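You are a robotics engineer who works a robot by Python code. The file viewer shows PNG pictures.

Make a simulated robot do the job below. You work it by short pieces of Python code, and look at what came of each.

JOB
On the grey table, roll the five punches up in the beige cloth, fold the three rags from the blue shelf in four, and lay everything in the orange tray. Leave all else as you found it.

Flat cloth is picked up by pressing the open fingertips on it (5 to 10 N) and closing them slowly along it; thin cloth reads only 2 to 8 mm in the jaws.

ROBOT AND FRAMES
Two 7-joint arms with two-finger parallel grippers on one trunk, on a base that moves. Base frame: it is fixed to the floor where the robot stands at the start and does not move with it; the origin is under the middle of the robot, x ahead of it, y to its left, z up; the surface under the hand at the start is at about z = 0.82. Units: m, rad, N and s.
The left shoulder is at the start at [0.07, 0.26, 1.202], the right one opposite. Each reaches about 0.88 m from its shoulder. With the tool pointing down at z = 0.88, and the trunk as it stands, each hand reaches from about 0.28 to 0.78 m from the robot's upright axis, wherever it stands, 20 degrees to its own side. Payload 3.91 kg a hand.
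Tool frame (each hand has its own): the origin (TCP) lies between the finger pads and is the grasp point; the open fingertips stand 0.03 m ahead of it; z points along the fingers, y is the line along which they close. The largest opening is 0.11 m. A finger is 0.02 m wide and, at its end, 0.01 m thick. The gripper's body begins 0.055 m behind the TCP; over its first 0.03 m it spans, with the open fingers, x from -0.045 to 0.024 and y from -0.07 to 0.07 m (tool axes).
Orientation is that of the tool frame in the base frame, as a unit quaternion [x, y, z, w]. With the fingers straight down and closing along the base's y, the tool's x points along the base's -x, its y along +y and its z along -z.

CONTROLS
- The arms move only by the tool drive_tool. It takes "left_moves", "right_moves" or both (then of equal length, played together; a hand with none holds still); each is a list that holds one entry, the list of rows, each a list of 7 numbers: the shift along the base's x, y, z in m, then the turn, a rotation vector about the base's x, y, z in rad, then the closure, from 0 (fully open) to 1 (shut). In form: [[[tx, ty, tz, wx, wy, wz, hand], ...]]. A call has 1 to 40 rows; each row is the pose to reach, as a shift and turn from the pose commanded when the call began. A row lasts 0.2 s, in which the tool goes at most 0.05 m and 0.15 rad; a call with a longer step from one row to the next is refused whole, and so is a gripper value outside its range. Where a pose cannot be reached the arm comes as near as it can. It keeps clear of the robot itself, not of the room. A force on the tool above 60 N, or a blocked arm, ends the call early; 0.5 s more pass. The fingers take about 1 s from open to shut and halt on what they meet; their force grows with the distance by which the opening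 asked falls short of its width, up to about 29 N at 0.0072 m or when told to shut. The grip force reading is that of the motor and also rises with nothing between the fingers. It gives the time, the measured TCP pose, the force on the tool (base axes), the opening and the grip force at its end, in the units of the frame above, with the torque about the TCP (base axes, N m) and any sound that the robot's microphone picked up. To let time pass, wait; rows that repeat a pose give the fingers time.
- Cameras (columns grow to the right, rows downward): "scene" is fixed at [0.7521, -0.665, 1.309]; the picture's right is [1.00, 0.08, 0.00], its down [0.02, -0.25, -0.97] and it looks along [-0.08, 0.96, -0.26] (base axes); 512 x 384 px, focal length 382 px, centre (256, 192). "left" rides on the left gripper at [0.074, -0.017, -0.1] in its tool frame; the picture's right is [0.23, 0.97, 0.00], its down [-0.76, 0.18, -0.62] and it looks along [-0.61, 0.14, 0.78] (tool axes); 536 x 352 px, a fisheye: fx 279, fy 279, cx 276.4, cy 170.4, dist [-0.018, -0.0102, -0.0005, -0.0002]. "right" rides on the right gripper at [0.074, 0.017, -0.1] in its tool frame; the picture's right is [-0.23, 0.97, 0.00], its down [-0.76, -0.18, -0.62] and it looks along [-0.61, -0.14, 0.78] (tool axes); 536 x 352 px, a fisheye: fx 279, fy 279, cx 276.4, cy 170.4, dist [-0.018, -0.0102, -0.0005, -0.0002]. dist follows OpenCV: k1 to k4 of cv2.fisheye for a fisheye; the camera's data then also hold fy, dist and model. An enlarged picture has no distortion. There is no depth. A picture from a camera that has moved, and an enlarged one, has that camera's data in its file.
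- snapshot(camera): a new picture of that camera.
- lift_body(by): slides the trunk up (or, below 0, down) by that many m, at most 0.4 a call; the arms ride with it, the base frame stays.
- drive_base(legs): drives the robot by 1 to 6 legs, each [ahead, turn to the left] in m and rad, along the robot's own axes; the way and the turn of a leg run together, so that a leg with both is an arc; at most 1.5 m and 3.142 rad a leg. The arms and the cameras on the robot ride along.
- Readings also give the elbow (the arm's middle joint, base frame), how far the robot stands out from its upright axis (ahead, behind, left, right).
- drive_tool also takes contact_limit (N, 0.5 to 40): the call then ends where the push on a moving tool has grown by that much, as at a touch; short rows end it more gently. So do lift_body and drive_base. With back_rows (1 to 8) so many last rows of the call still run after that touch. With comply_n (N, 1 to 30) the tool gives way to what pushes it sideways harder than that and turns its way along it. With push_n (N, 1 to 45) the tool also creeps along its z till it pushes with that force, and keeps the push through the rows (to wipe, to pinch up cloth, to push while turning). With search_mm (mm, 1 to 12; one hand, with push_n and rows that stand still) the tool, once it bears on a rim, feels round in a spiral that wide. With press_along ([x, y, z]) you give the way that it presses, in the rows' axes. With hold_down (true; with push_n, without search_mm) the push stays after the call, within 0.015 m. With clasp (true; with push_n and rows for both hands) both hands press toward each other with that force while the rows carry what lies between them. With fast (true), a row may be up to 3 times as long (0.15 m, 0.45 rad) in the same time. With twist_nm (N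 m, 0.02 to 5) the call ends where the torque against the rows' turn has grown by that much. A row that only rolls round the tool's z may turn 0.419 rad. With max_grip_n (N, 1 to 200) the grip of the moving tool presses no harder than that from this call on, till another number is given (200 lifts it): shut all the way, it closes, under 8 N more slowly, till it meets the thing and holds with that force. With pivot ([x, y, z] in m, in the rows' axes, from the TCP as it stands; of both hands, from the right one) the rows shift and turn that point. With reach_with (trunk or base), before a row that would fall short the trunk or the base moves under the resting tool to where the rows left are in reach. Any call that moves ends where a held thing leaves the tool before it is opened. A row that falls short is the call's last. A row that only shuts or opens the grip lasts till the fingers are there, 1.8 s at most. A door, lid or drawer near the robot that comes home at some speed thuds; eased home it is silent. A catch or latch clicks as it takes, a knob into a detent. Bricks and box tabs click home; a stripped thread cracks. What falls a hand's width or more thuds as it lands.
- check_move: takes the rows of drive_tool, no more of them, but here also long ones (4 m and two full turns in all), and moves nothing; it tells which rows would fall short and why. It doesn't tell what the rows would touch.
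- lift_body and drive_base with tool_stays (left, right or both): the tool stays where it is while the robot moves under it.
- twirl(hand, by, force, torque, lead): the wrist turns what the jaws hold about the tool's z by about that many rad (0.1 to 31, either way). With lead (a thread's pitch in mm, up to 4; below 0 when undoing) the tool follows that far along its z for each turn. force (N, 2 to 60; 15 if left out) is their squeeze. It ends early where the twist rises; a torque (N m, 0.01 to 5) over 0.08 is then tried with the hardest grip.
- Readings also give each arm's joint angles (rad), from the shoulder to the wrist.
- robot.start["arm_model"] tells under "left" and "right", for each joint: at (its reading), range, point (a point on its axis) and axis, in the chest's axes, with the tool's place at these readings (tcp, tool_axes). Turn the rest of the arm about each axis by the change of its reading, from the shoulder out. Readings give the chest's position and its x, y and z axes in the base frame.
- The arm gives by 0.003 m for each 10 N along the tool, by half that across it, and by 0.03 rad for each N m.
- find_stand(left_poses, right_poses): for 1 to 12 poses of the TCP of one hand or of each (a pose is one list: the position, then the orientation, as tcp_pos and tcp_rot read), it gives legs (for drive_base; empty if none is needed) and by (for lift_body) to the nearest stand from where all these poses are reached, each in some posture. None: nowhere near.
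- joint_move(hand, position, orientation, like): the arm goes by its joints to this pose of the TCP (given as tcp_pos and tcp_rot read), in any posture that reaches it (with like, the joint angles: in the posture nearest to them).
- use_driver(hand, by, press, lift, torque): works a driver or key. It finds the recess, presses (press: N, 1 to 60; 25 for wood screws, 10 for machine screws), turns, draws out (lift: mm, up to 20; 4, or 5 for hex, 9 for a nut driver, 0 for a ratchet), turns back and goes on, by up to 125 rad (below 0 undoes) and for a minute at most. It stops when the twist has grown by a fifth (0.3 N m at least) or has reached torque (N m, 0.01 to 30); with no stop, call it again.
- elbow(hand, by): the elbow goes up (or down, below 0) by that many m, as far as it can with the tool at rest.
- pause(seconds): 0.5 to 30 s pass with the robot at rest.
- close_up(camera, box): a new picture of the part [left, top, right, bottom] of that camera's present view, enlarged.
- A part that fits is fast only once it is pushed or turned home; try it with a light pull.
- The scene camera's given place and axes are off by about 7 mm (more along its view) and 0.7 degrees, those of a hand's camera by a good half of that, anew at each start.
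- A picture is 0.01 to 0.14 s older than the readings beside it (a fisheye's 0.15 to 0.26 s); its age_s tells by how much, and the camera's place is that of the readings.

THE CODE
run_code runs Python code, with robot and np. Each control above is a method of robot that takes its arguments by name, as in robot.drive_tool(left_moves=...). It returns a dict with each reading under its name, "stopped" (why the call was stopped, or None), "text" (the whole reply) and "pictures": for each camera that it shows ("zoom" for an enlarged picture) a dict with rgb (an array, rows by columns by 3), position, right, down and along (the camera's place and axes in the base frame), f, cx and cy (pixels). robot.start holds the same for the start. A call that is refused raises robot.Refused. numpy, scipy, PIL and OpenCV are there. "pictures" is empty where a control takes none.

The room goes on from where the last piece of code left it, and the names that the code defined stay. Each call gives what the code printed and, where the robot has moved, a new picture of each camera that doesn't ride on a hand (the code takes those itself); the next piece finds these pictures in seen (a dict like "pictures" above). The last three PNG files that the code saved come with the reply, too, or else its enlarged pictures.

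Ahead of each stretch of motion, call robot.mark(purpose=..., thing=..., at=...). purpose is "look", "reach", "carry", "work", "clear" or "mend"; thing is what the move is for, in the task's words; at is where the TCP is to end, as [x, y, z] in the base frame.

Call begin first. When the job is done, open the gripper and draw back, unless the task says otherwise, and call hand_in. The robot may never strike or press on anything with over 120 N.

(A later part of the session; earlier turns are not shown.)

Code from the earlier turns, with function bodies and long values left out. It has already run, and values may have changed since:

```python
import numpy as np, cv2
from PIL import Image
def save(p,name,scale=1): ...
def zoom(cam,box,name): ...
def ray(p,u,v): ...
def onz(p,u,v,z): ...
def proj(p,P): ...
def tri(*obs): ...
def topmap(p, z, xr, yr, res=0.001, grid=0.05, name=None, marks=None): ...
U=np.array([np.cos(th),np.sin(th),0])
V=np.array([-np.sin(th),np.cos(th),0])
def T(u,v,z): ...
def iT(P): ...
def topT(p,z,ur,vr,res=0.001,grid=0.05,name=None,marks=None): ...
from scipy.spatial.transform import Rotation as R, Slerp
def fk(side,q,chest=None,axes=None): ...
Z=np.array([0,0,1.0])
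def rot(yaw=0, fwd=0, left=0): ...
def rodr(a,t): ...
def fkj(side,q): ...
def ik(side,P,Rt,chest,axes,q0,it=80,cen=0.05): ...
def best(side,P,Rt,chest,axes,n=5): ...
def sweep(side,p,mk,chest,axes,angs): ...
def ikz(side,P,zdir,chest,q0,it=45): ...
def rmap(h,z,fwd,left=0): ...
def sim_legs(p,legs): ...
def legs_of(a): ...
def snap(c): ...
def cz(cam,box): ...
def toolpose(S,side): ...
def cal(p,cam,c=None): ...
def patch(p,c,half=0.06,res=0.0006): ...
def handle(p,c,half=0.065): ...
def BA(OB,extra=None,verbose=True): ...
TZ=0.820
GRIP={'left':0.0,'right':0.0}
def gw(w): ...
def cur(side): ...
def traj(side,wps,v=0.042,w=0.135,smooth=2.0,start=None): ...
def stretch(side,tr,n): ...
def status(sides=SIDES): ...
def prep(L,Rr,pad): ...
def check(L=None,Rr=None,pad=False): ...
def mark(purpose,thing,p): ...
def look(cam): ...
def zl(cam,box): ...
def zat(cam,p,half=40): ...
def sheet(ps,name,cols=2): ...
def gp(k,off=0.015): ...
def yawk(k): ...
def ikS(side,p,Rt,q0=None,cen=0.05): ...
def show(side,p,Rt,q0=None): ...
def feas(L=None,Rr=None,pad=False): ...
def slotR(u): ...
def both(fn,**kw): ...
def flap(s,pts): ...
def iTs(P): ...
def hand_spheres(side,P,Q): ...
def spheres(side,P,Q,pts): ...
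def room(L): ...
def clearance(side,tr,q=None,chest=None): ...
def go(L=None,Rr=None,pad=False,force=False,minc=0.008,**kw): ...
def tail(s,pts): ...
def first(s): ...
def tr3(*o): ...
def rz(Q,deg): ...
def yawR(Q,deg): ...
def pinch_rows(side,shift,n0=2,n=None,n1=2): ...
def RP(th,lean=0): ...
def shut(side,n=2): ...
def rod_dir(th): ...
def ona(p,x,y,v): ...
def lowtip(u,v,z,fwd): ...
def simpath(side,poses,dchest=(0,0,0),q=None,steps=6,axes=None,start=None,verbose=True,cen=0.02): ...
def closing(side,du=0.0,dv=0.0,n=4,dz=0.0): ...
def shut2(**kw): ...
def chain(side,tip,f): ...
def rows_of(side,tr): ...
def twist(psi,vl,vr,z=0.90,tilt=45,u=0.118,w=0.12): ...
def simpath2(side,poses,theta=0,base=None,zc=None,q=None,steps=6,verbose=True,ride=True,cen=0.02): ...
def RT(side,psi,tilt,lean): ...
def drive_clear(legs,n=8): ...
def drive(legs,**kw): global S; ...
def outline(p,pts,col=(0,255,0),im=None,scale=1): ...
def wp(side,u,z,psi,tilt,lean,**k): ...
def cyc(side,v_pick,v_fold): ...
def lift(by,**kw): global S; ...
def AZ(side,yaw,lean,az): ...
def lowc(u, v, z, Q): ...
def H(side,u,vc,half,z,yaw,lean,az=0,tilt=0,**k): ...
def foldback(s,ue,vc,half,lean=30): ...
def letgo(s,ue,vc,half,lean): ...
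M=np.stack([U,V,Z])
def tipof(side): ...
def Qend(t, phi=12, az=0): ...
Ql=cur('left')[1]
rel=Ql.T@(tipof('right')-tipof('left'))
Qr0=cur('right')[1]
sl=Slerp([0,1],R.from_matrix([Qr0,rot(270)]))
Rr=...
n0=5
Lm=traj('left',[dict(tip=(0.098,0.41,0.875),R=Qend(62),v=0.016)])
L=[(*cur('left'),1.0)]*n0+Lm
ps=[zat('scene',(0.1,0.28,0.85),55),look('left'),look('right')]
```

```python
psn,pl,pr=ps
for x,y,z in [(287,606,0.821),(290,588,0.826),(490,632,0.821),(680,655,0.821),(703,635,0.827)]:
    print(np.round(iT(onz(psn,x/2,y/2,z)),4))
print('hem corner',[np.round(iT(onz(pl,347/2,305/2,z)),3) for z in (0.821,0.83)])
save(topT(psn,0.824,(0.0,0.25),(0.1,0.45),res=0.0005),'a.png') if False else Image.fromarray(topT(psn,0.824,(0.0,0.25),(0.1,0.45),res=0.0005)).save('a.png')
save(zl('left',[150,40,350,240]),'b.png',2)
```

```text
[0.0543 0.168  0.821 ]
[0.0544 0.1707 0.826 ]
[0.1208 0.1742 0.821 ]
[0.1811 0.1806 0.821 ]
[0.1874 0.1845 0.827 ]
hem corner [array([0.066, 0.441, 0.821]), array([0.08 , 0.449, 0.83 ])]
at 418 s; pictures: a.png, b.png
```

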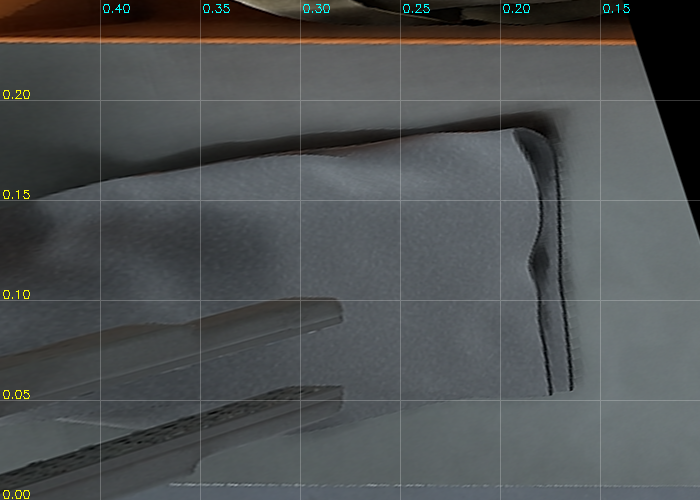

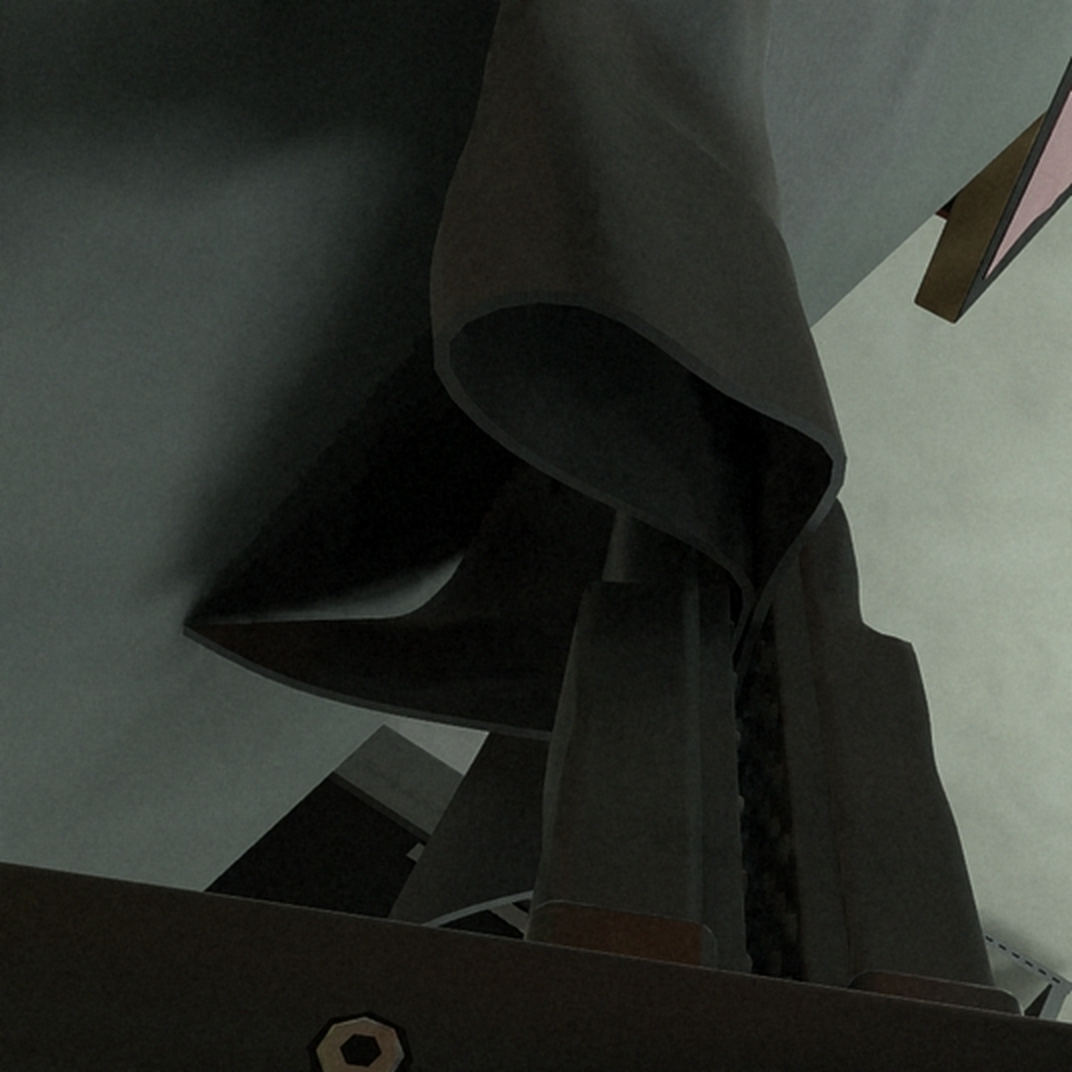

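```python
def fold2_path(c,az,phi,tend,s_end=0.028,du=0.0):
    a=np.radians(az); d=np.array([-np.sin(a),np.cos(a)]); e=np.array([np.cos(a),np.sin(a)])
    def W(s,h,t,**k):
        p=np.array(c)+d*s+e*du; return dict(tip=(p[0],p[1],TZ+h),R=Qend(t,phi,az),**k)
    return [W(0.195,0.095,42,v=0.022),W(0.15,0.12,22,v=0.022),W(0.11,0.116,8,v=0.022),W(0.07,0.085,tend*0.3,v=0.022),W(0.042,0.047,tend*0.8,v=0.02),W(s_end,0.02,tend,v=0.014)]
Rr=traj('right',[dict(tip=(0.06,-0.05,1.10),R=rot(270,25))])
for tend in (0,-10,-20,-30):
    L=traj('left',fold2_path((0.12,0.174),5.7,10,tend,du=0.005))
    print(tend,len(L),feas(L,Rr,pad=True)[1][:300],min(clearance('left',L),key=lambda a:a[0]))
```

```text
0 18 right hand would fall short: row 6, 7, 8, 9, 10, 11, 12, 13, 14, 15, 16, 17, 18 (row 6: joint 3, 4 at its end (1 is at the shoulder); short by 0.009 m and 0.017 rad; the last pose is in reach with the trunk moved by -0.1 m; with reach_with the robot looks for a place from which the rows are in reach (0.0370909129175221, 'body', 'table')
-10 18 right hand would fall short: row 6, 7, 8, 9, 10, 11, 12, 13, 14, 15, 16, 17, 18 (row 6: joint 3, 4 at its end (1 is at the shoulder); short by 0.009 m and 0.017 rad; the last pose is in reach with the trunk moved by -0.1 m; with reach_with the robot looks for a place from which the rows are in reach (0.037169444369626, 'body', 'table')
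-20 18 left hand would fall short: row 16, 17, 18 (row 16: joint 2, 5 at its end (1 is at the shoulder); short by 0.01 m and 0.017 rad; the last pose is in reach with the trunk moved by -0.4 m; with reach_with the robot looks for a place from which the rows are in reach)
right hand would fall short: row 6, (0.0372644885906609, 'body', 'table')
-30 18 left hand would fall short: row 14, 15, 16, 17, 18 (row 14: joint 2, 5 at its end (1 is at the shoulder); short by 0.004 m and 0.017 rad; no clear posture reaches the last pose from here; it does with the tool turned by [-0.401, -0.314, -0.122] rad about the base axes; with reach_with the robot look (0.03737180979494915, 'body', 'table')
at 418 s; pictures: scene
```

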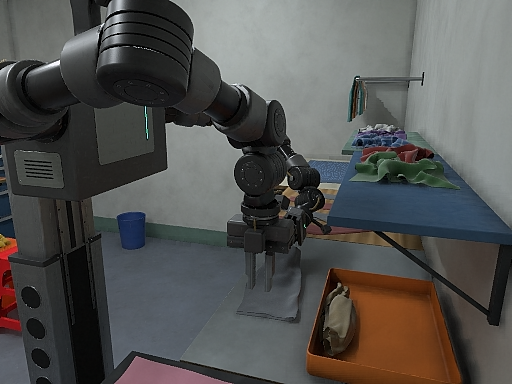

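```python
L=traj('left',fold2_path((0.12,0.174),5.7,10,-12,du=0.005))
for p,l in [((0.08,-0.08,1.03),10),((0.10,-0.08,1.02),8),((0.12,-0.08,1.0),5)]:
    Rr=traj('right',[dict(tip=p,R=rot(270,l))])
    ok,t=feas(L,Rr,pad=True); print(p,ok)
    if ok: break
mark('work','grey rag',(0.128,0.197,0.869))
go(L,Rr,pad=True)
ps=[zat('scene',(0.11,0.24,0.85),42),look('left'),look('right')]
save(ps[0],'a.png',2); save(ps[1],'b.png',2)
```

```text
(0.08, -0.08, 1.03) True
  >> ["left joints allow a turn about the tool's z of: [2.967, -3.316]", "right joints allow a turn about the tool's z of: [4.712, -1.222]"]
t 422.2 18 rows
left tcp [0.1286 0.1966 0.8691] tip [0.1229 0.2022 0.8402] z [-0.19  0.19 -0.96] F [ 0.2  0.1 -0.3] w 0.0027 gf 29.0 q [1.52, -0.38, -2.29, 0.95, -1.19, 0.51, -0.09] elb [0.04 0.32 1.24]
right tcp [ 0.0749 -0.08    1.0593] tip [ 0.0799 -0.0798  1.0297] z [ 0.17  0.01 -0.99] F [-0.2 -0.2  0.9] w 0.021 gf 0.2 q [2.06, 0.8, -2.09, 2.29, -1.2, -0.01, -1.72] elb [-0.04 -0.29  1.4 ]
at 423 s; pictures: scene, a.png, b.png
```

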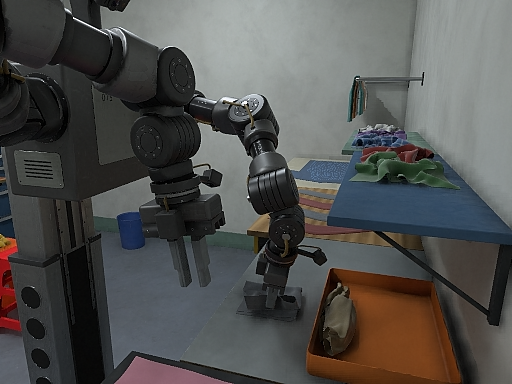

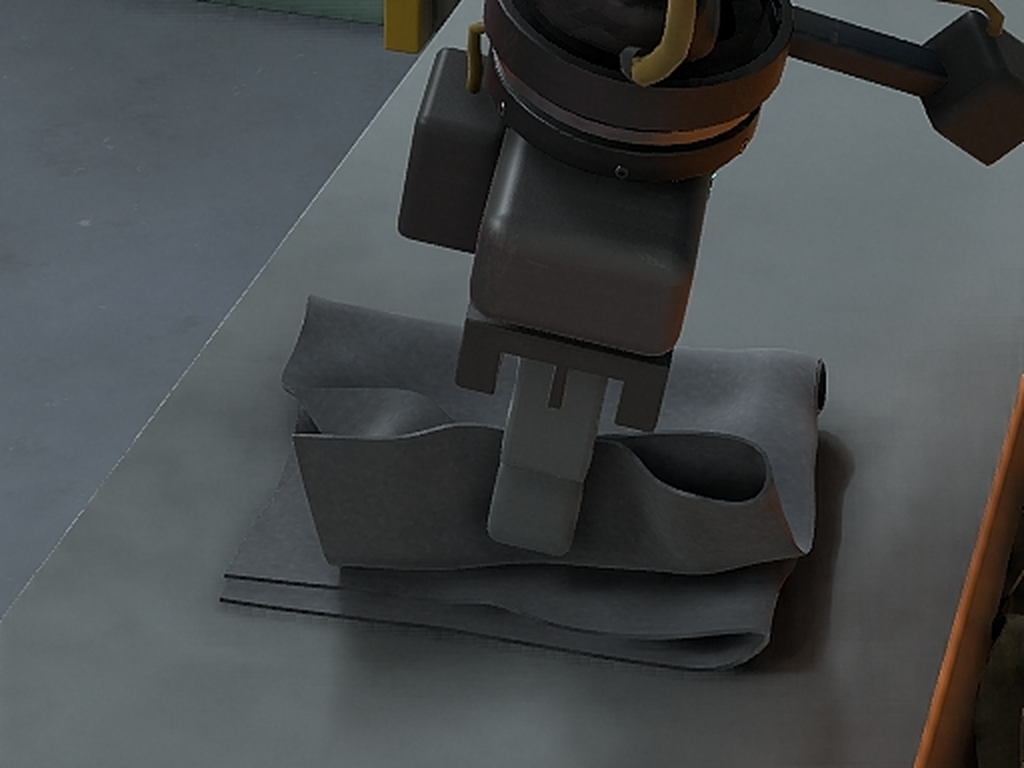

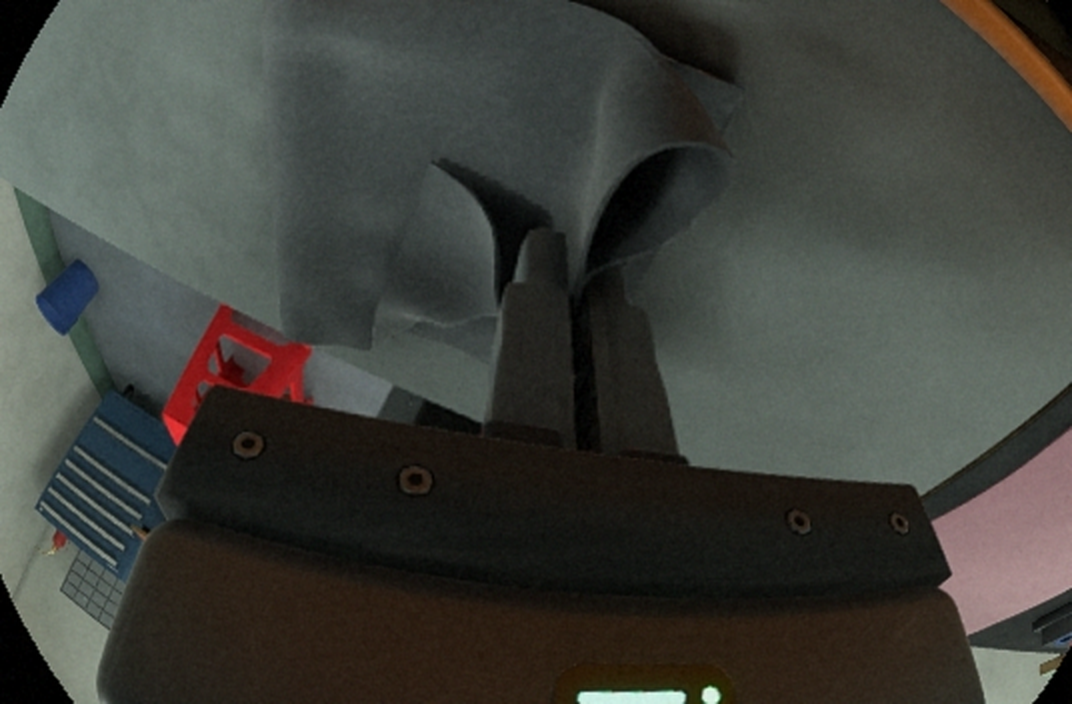

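```python
psn,pl,pr=ps
for n,x,y,z in [('near bot',221,601,0.821),('near top',226,576,0.826),('far bot',735,668,0.821),('far loop',770,635,0.826),('upper near bend',332,565,0.83),('upper far bend',808,552,0.835),('spine near',312,297,0.84),('spine far',820,358,0.84)]:
    print(n,np.round(iT(onz(psn,x/2,y/2,z)),4))
print('corner in',ona(psn,295/2,435/2,0.19),'loop',ona(psn,770/2,480/2,0.19))
print('corner out',tr3((psn,300/2,390/2),(pl,436/2,160/2)))
Image.fromarray(np.hstack([topT(psn,0.83,(0.0,0.25),(0.1,0.38),res=0.0005),topT(pl,0.83,(0.0,0.25),(0.1,0.38),res=0.0005)])).save('a.png')
save(zl('left',[130,0,390,200]),'b.png',2)
```

```text
near bot [0.0541 0.1685 0.821 ]
near top [0.0542 0.1718 0.826 ]
far bot [0.1808 0.1799 0.821 ]
far loop [0.1874 0.1885 0.826 ]
upper near bend [0.0796 0.1786 0.83  ]
upper far bend [0.1917 0.2129 0.835 ]
spine near [0.0372 0.2901 0.84  ]
spine far [0.1785 0.3006 0.84  ]
corner in [0.0659 0.19   0.857 ] loop [0.1855 0.19   0.8666]
corner out (array([0.0717, 0.2607, 0.8062]), array([35.4, 35.4]))
at 423 s; pictures: a.png, b.png
```

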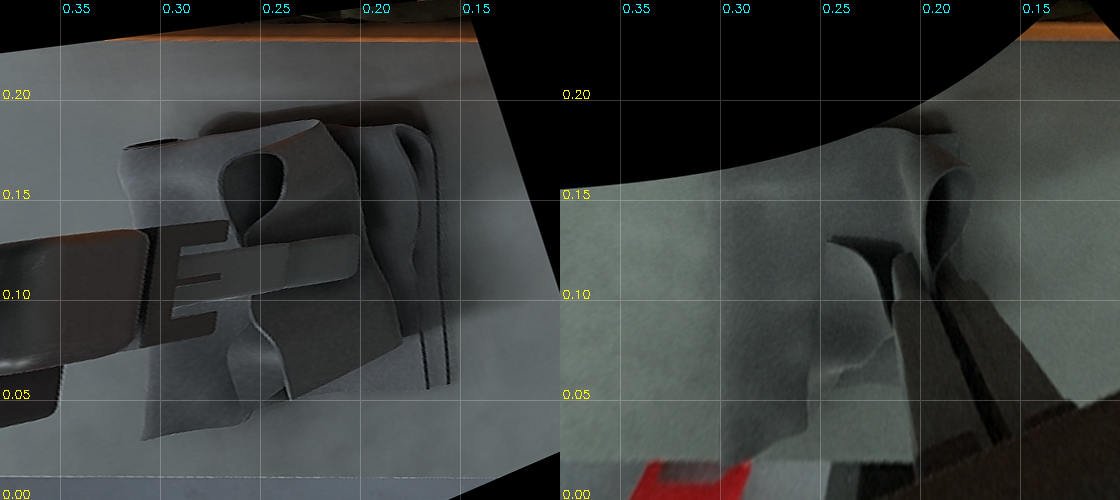

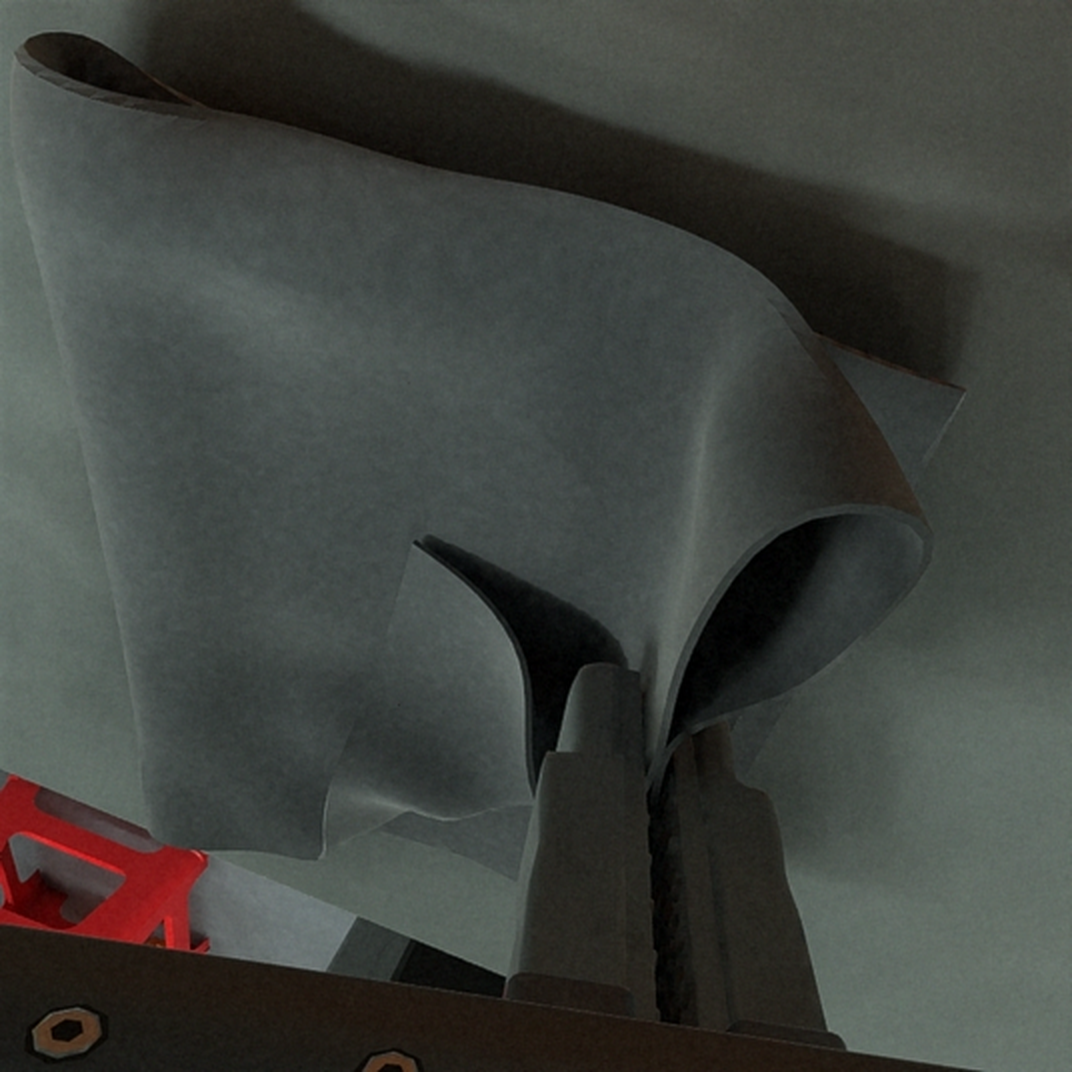

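```python
L=traj('left',[dict(tip=(0.122,0.199,0.839),g=gw(0.018),n=2.5),dict(tip=(0.088,0.187,0.837),R=Qend(-8,8,8),v=0.011),dict(tip=(0.05,0.163,0.837),R=Qend(-2,4,12),v=0.011),dict(tip=(0.04,0.155,0.875),R=Qend(3,0,12),v=0.02)])
print(feas(L)[1][:300])
mark('work','grey rag',(0.04,0.157,0.905))
go(L)
ps=[zat('scene',(0.11,0.24,0.85),42),look('left'),look('right')]
save(ps[0],'a.png',2); save(ps[1],'b.png',2)
```

```text
every row is in reach
  >> ["left joints allow a turn about the tool's z of: [3.665, -2.618]"]
t 425.8 14 rows
left tcp [0.0395 0.1561 0.9051] tip [0.0397 0.1548 0.8751] z [ 0.01 -0.04 -1.  ] F [0.1 0.1 0. ] w 0.0185 gf 0.1 q [1.56, -0.19, -1.96, 1.64, -1.15, -0.06, 0.46] elb [0.07 0.38 1.26]
at 426 s; pictures: scene, a.png, b.png
```

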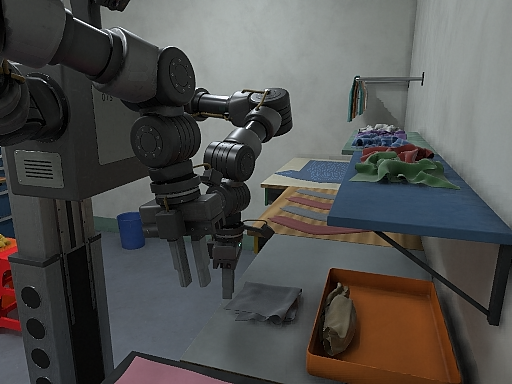

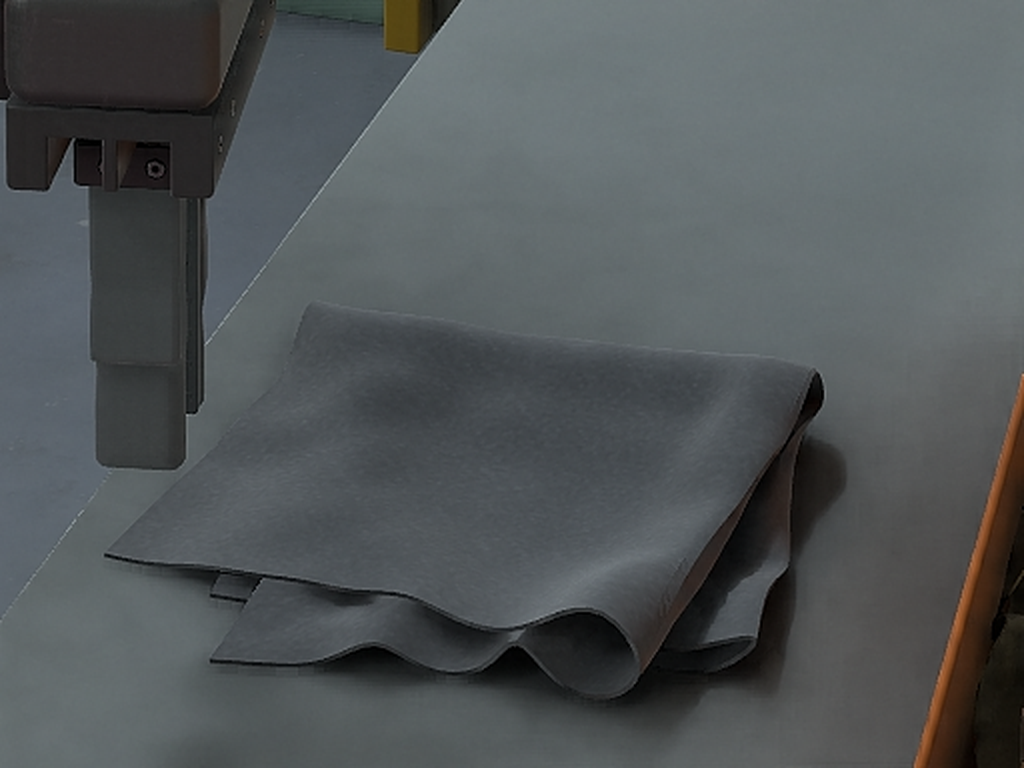

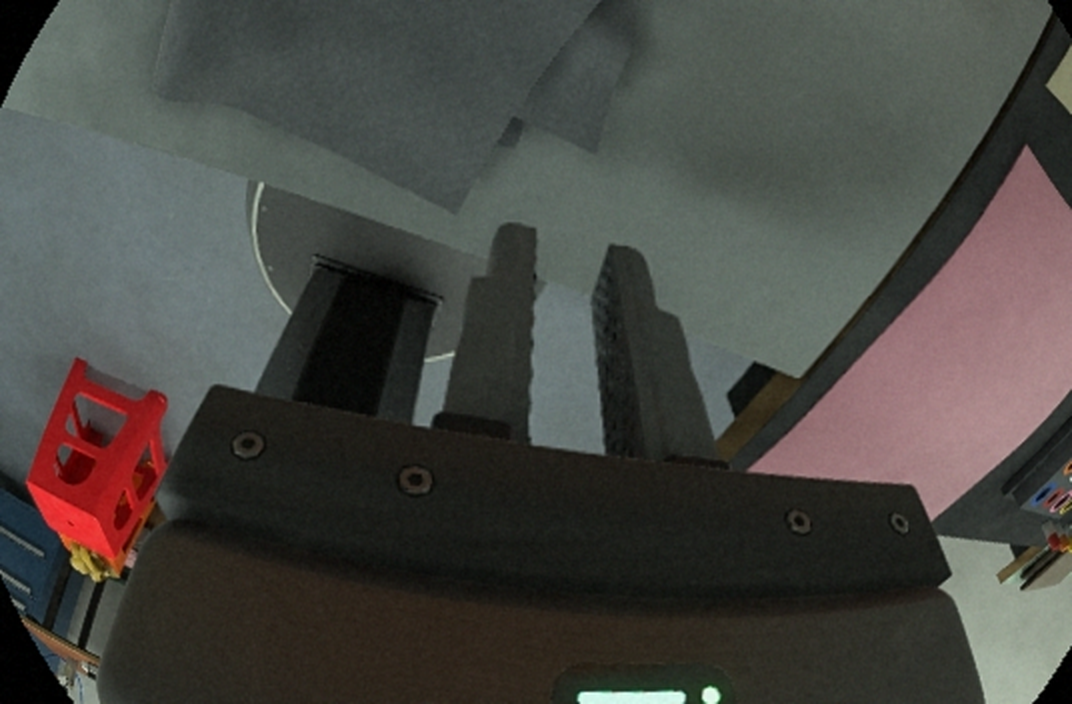

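```python
psn,pl,pr=ps
for n,x,y,z in [('L1 corner',211,597,0.821),('L3 corner',211,660,0.823),('L4 corner',105,555,0.826),('top loop',635,680,0.83),('bot loop',752,650,0.825),('spine near',312,303,0.835),('spine far',820,378,0.845)]:
    print(n,np.round(iT(onz(psn,x/2,y/2,z)),4))
print(tr3((psn,312/2,303/2),(pl,160/2,85/2)))
Image.fromarray(np.hstack([topT(psn,0.828,(0.0,0.25),(0.1,0.38),res=0.0005),topT(pl,0.828,(0.0,0.25),(0.1,0.38),res=0.0005)])).save('a.png')
```

```text
L1 corner [0.0512 0.1694 0.821 ]
L3 corner [0.0614 0.1413 0.823 ]
L4 corner [0.0223 0.1713 0.826 ]
top loop [0.162  0.1543 0.83  ]
bot loop [0.1843 0.1825 0.825 ]
spine near [0.0353 0.2958 0.835 ]
spine far [0.1819 0.2809 0.845 ]
(array([0.0326, 0.3042, 0.8303]), array([0.1, 0.1]))
at 426 s; pictures: a.png
```

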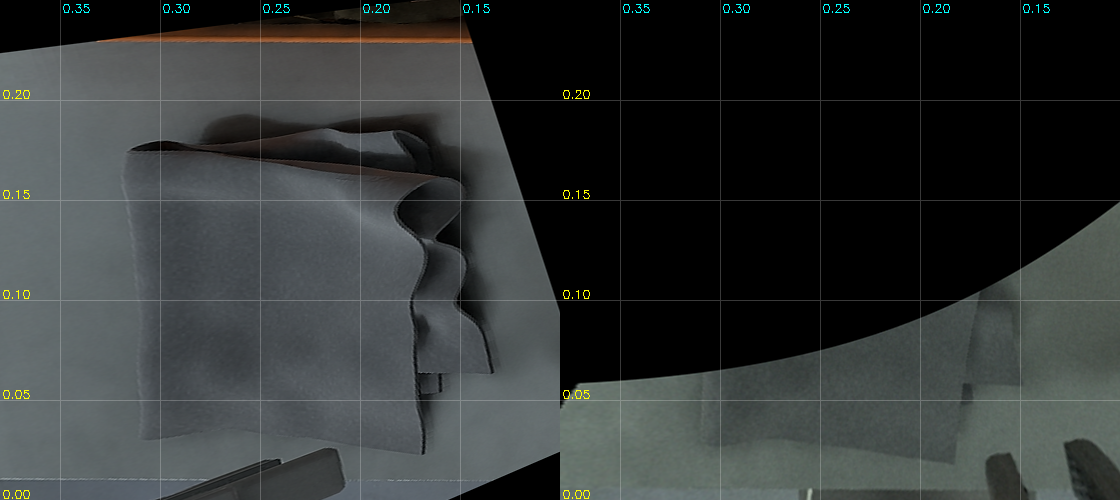

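```python
Qv=rot(-180)
mark('work','grey rag',(0.108,0.192,0.857))
L=traj('left',[dict(tip=(0.078,0.197,0.848),R=Qv,g=gw(0.008),v=0.02),dict(tip=(0.083,0.197,0.827),v=0.01)],smooth=1.5)
go(L)
L=traj('left',[dict(tip=(0.108,0.192,0.827),v=0.008)],smooth=1)
go(L)
ps=[zat('scene',(0.11,0.24,0.85),42),look('left')]
save(ps[0],'a.png',2); save(ps[1],'b.png',2)
```

```text
>> ["left joints allow a turn about the tool's z of: [3.316, -2.967]"]
t 427.9 7 rows
left tcp [0.083  0.1973 0.8571] tip [0.0831 0.1973 0.8271] z [ 0.  0. -1.] F [0.1 0.2 0.1] w 0.0073 gf 0.1 q [1.51, -0.14, -2.08, 1.5, -1.07, -0.03, 0.08] elb [0.07 0.4  1.24]
  >> ["left joints allow a turn about the tool's z of: [3.316, -3.142]"]
t 429.2 5 rows
left tcp [0.1081 0.1921 0.857 ] tip [0.1082 0.1921 0.827 ] z [ 0.  0. -1.] F [ 0.   0.3 -0.1] w 0.0073 gf 0.1 q [1.51, -0.16, -2.09, 1.38, -1.06, 0.03, 0.0] elb [0.07 0.4  1.24]
at 429 s; pictures: scene, a.png, b.png
```

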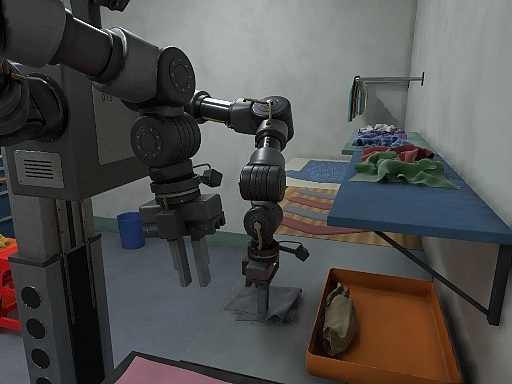

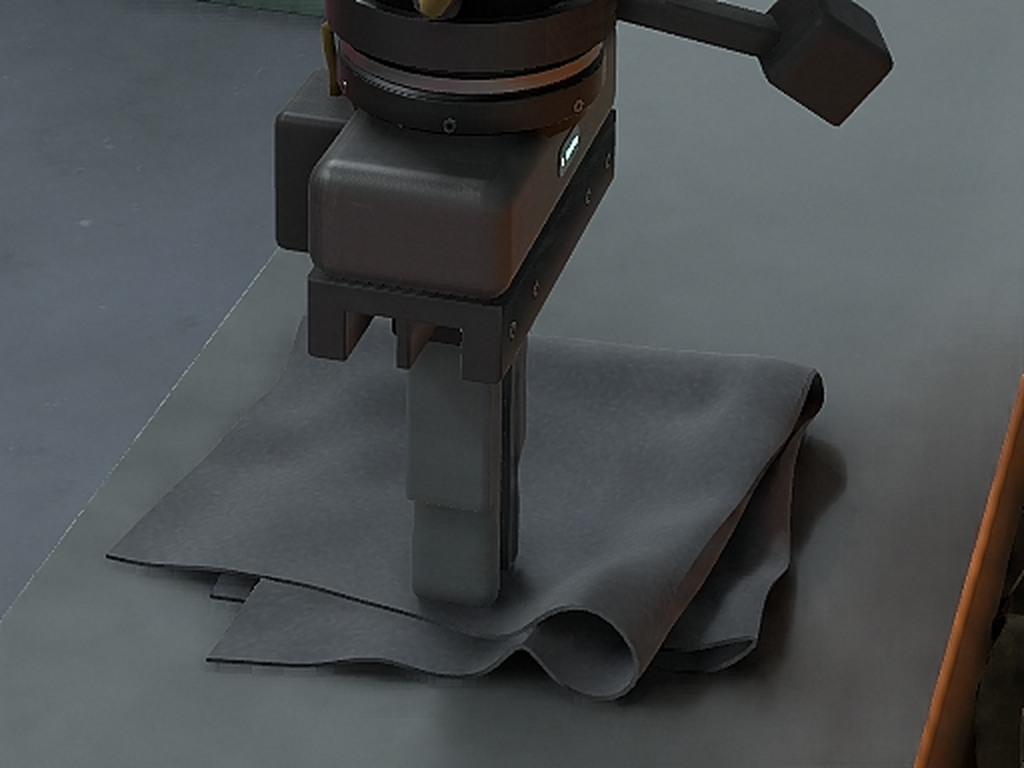

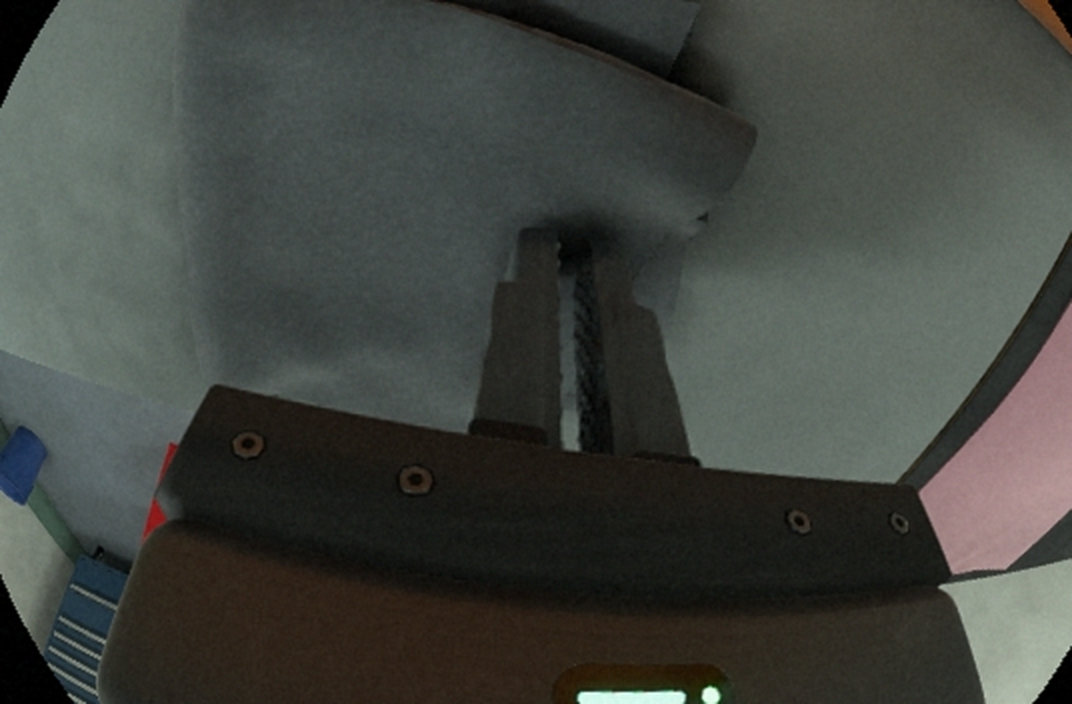

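```python
P,Q=cur('left'); g=GRIP['left']
rows=[(P,Q,g)]*3+[(P+(U*0.022-V*0.002)*k/5,Q,g) for k in range(1,6)]
mark('work','grey rag',(0.13,0.19,0.854))
go(rows,None,push_n=2.5)
ps=[zat('scene',(0.11,0.24,0.85),42),look('left')]
save(ps[0],'a.png',2); save(ps[1],'b.png',2)
```

```text
off left [-0.0009 -0.0004 -0.0029] 0.002
  >> ["left joints allow a turn about the tool's z of: [3.142, -3.316]"]
t 431.4 8 rows
left tcp [0.1293 0.1897 0.8541] tip [0.1293 0.1897 0.8241] z [ 0. -0. -1.] F [-0.7  0.1  2.5] w 0.0073 gf 0.0 q [1.5, -0.18, -2.1, 1.28, -1.05, 0.08, -0.07] elb [0.07 0.39 1.23]
at 431 s; pictures: scene, a.png, b.png
```

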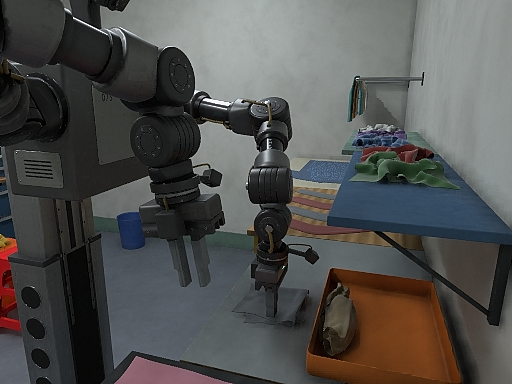

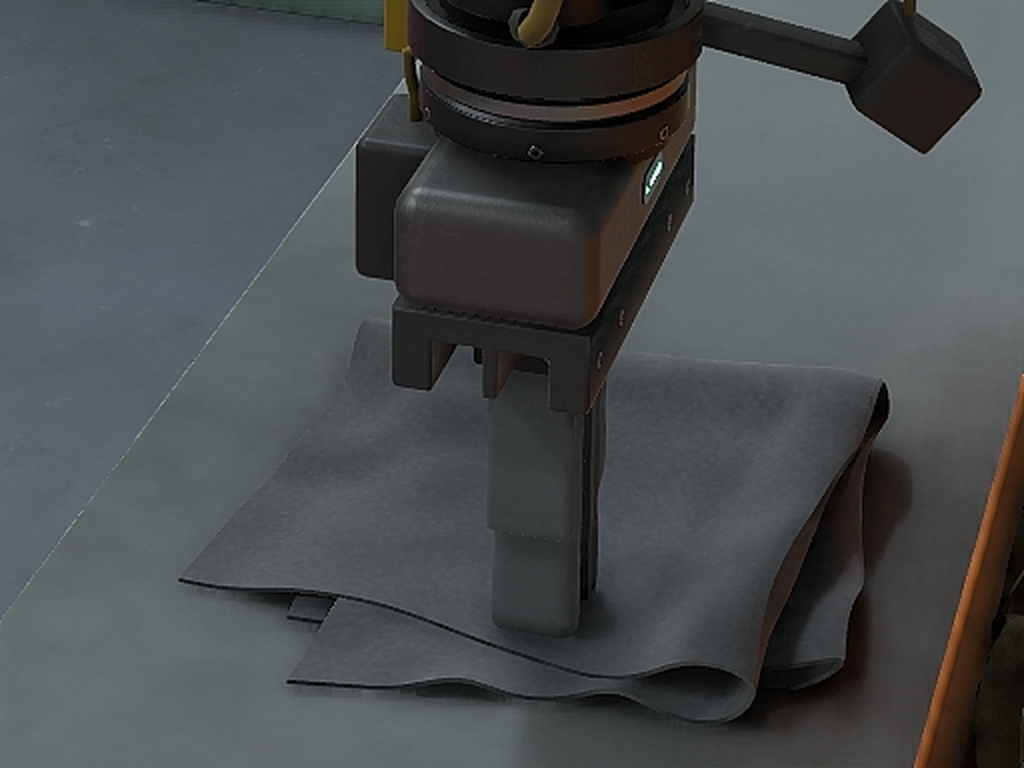

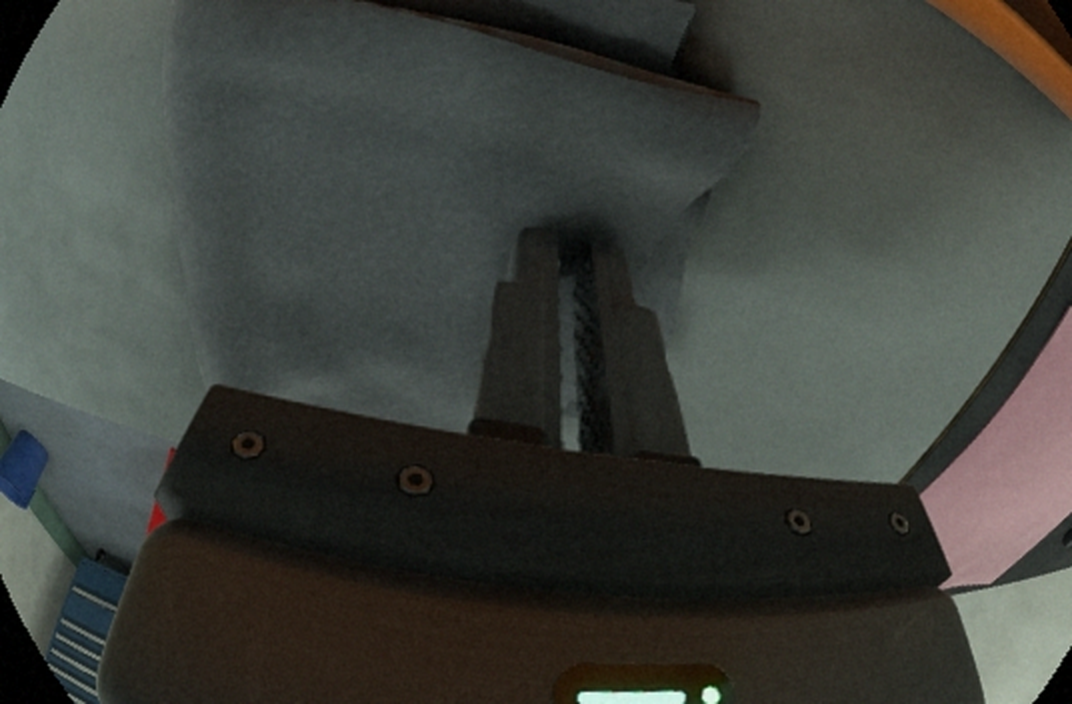

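```python
psn,pl=ps
for n,x,y,z in [('L1 corner',287,619,0.821),('L3 corner',289,682,0.823),('L4 corner',180,579,0.826),('top loop',755,695,0.826),('bot loop',842,668,0.825),('spine near',362,320,0.831),('spine far',886,385,0.84)]:
    print(n,np.round(iT(onz(psn,x/2,y/2,z)),4))
mark('reach','grey rag',(0.12,0.29,0.885))
L=traj('left',[dict(tip=(0.129,0.195,0.85),v=0.018),dict(tip=(0.12,0.29,0.856),g=gw(0.045),v=0.03)],smooth=1.5)
go(L)
ps=[zat('scene',(0.12,0.24,0.85),42),look('left')]
save(ps[0],'a.png',2); save(ps[1],'b.png',2)
Image.fromarray(np.hstack([topT(ps[0],0.828,(0.0,0.25),(0.1,0.38),res=0.0005),topT(ps[1],0.828,(0.0,0.25),(0.1,0.38),res=0.0005)])).save('c.png')
```

```text
L1 corner [0.0721 0.1662 0.821 ]
L3 corner [0.082  0.1385 0.823 ]
L4 corner [0.0439 0.1671 0.826 ]
top loop [0.1888 0.1631 0.826 ]
bot loop [0.2061 0.1818 0.825 ]
spine near [0.0494 0.298  0.831 ]
spine far [0.1979 0.2917 0.84  ]
  >> ["left joints allow a turn about the tool's z of: [3.142, -3.142]"]
t 433.2 7 rows
left tcp [0.1202 0.2905 0.8851] tip [0.1202 0.2904 0.8551] z [ 0. -0. -1.] F [-0.1 -0.  -0.3] w 0.0454 gf 0.0 q [1.58, 0.11, -2.07, 1.63, -1.07, -0.02, -0.04] elb [0.08 0.49 1.26]
at 433 s; pictures: scene, a.png, b.png, c.png
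```

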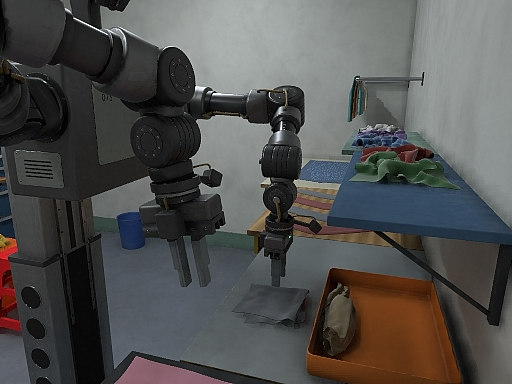

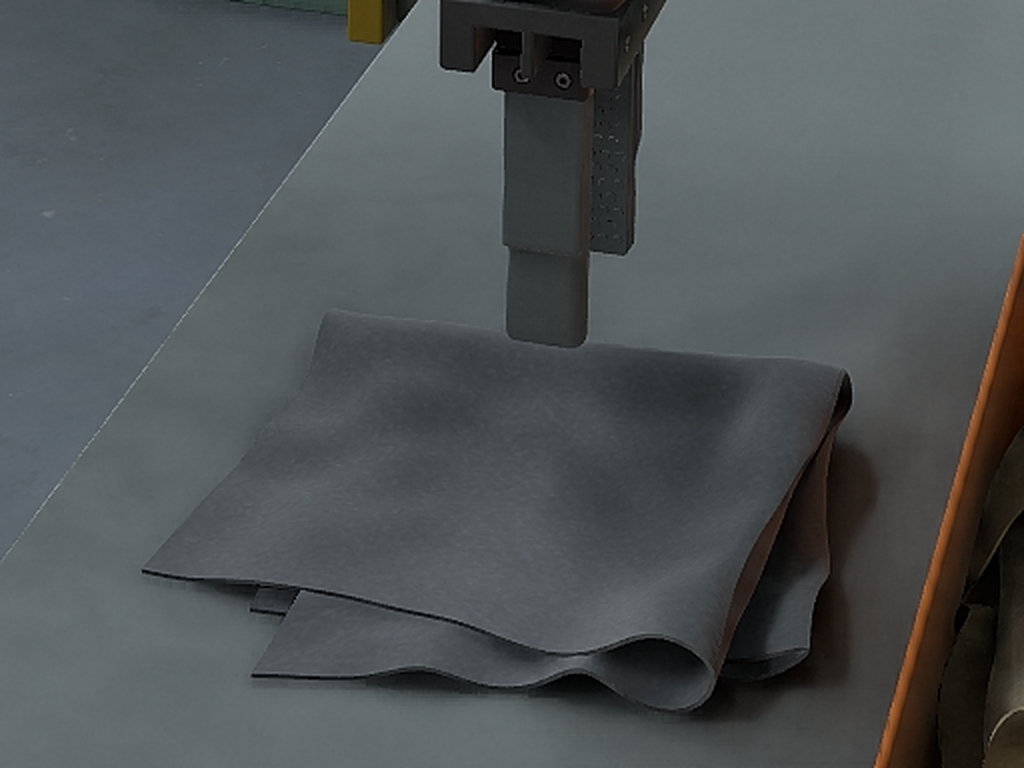

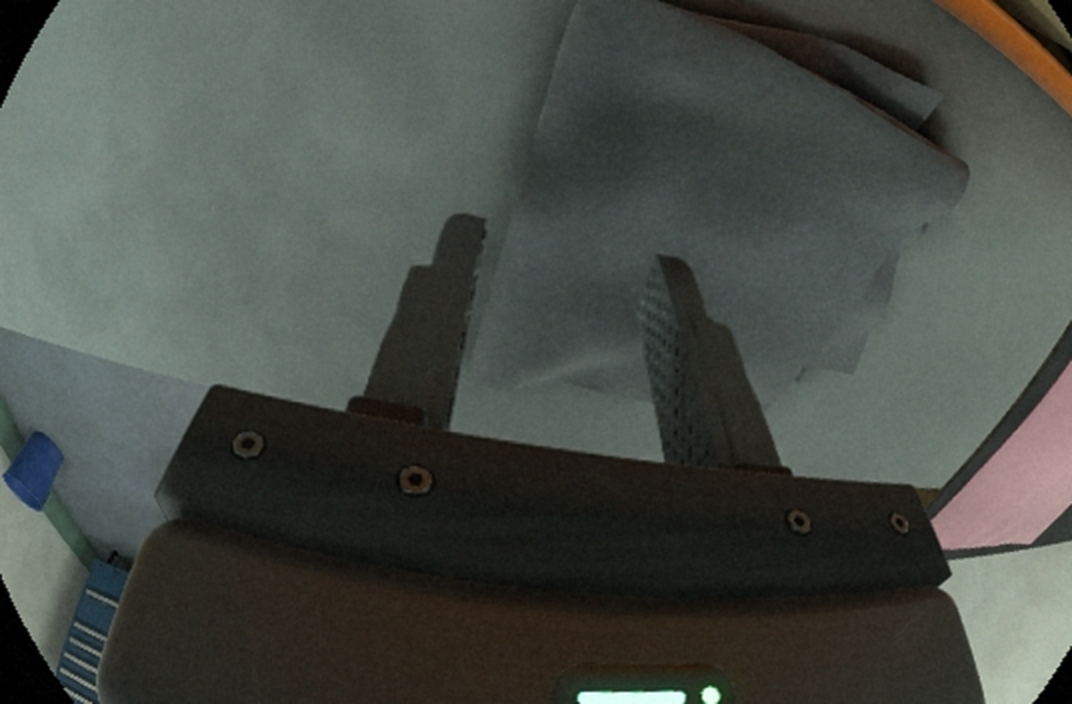

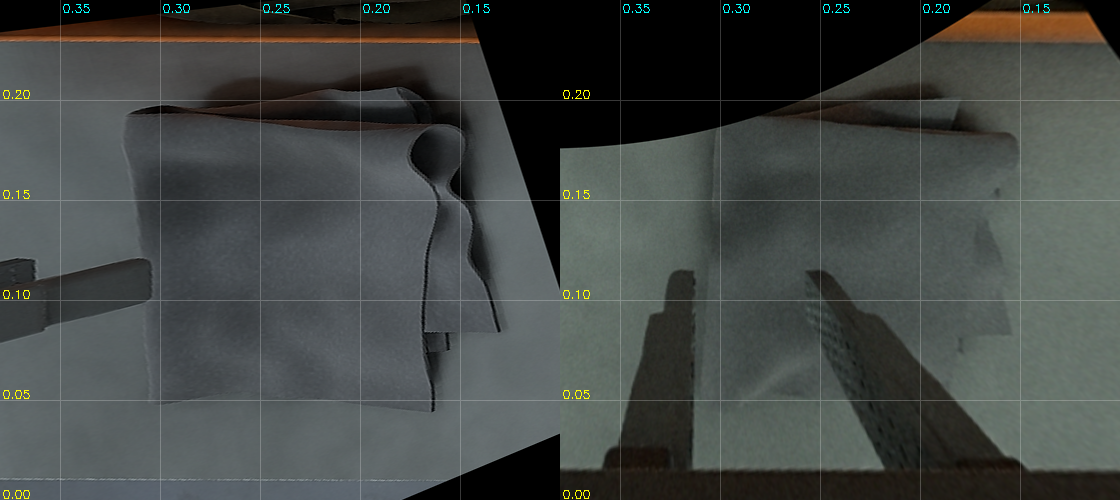

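```python
mark('reach','grey rag',(0.122,0.269,0.854))
go(traj('left',[dict(tip=(0.122,0.2905,0.8255),v=0.014)],smooth=1.5))
go(pinch_rows('left',(0,-0.019),n0=2,n=7,n1=1),None,push_n=4.5)
ps=[zat('scene',(0.12,0.24,0.85),42),look('left')]
save(ps[0],'a.png',2); save(ps[1],'b.png',2)
```

```text
>> ["left joints allow a turn about the tool's z of: [3.142, -3.142]"]
t 434.5 4 rows
left tcp [0.1229 0.2904 0.8558] tip [0.1229 0.2903 0.8258] z [ 0. -0. -1.] F [-0.1  0.2 -0.1] w 0.0454 gf 0.0 q [1.55, 0.09, -2.11, 1.58, -1.02, -0.03, -0.07] elb [0.08 0.49 1.25]
  >> ["left joints allow a turn about the tool's z of: [3.142, -3.142]"]
t 436.8 10 rows
left tcp [0.1221 0.2718 0.853 ] tip [0.1221 0.2717 0.823 ] z [ 0. -0. -1.] F [0.  1.2 4.6] w 0.0034 gf 29.4 q [1.53, 0.04, -2.1, 1.54, -1.03, -0.02, -0.06] elb [0.08 0.47 1.24]
at 437 s; pictures: scene, a.png, b.png
```

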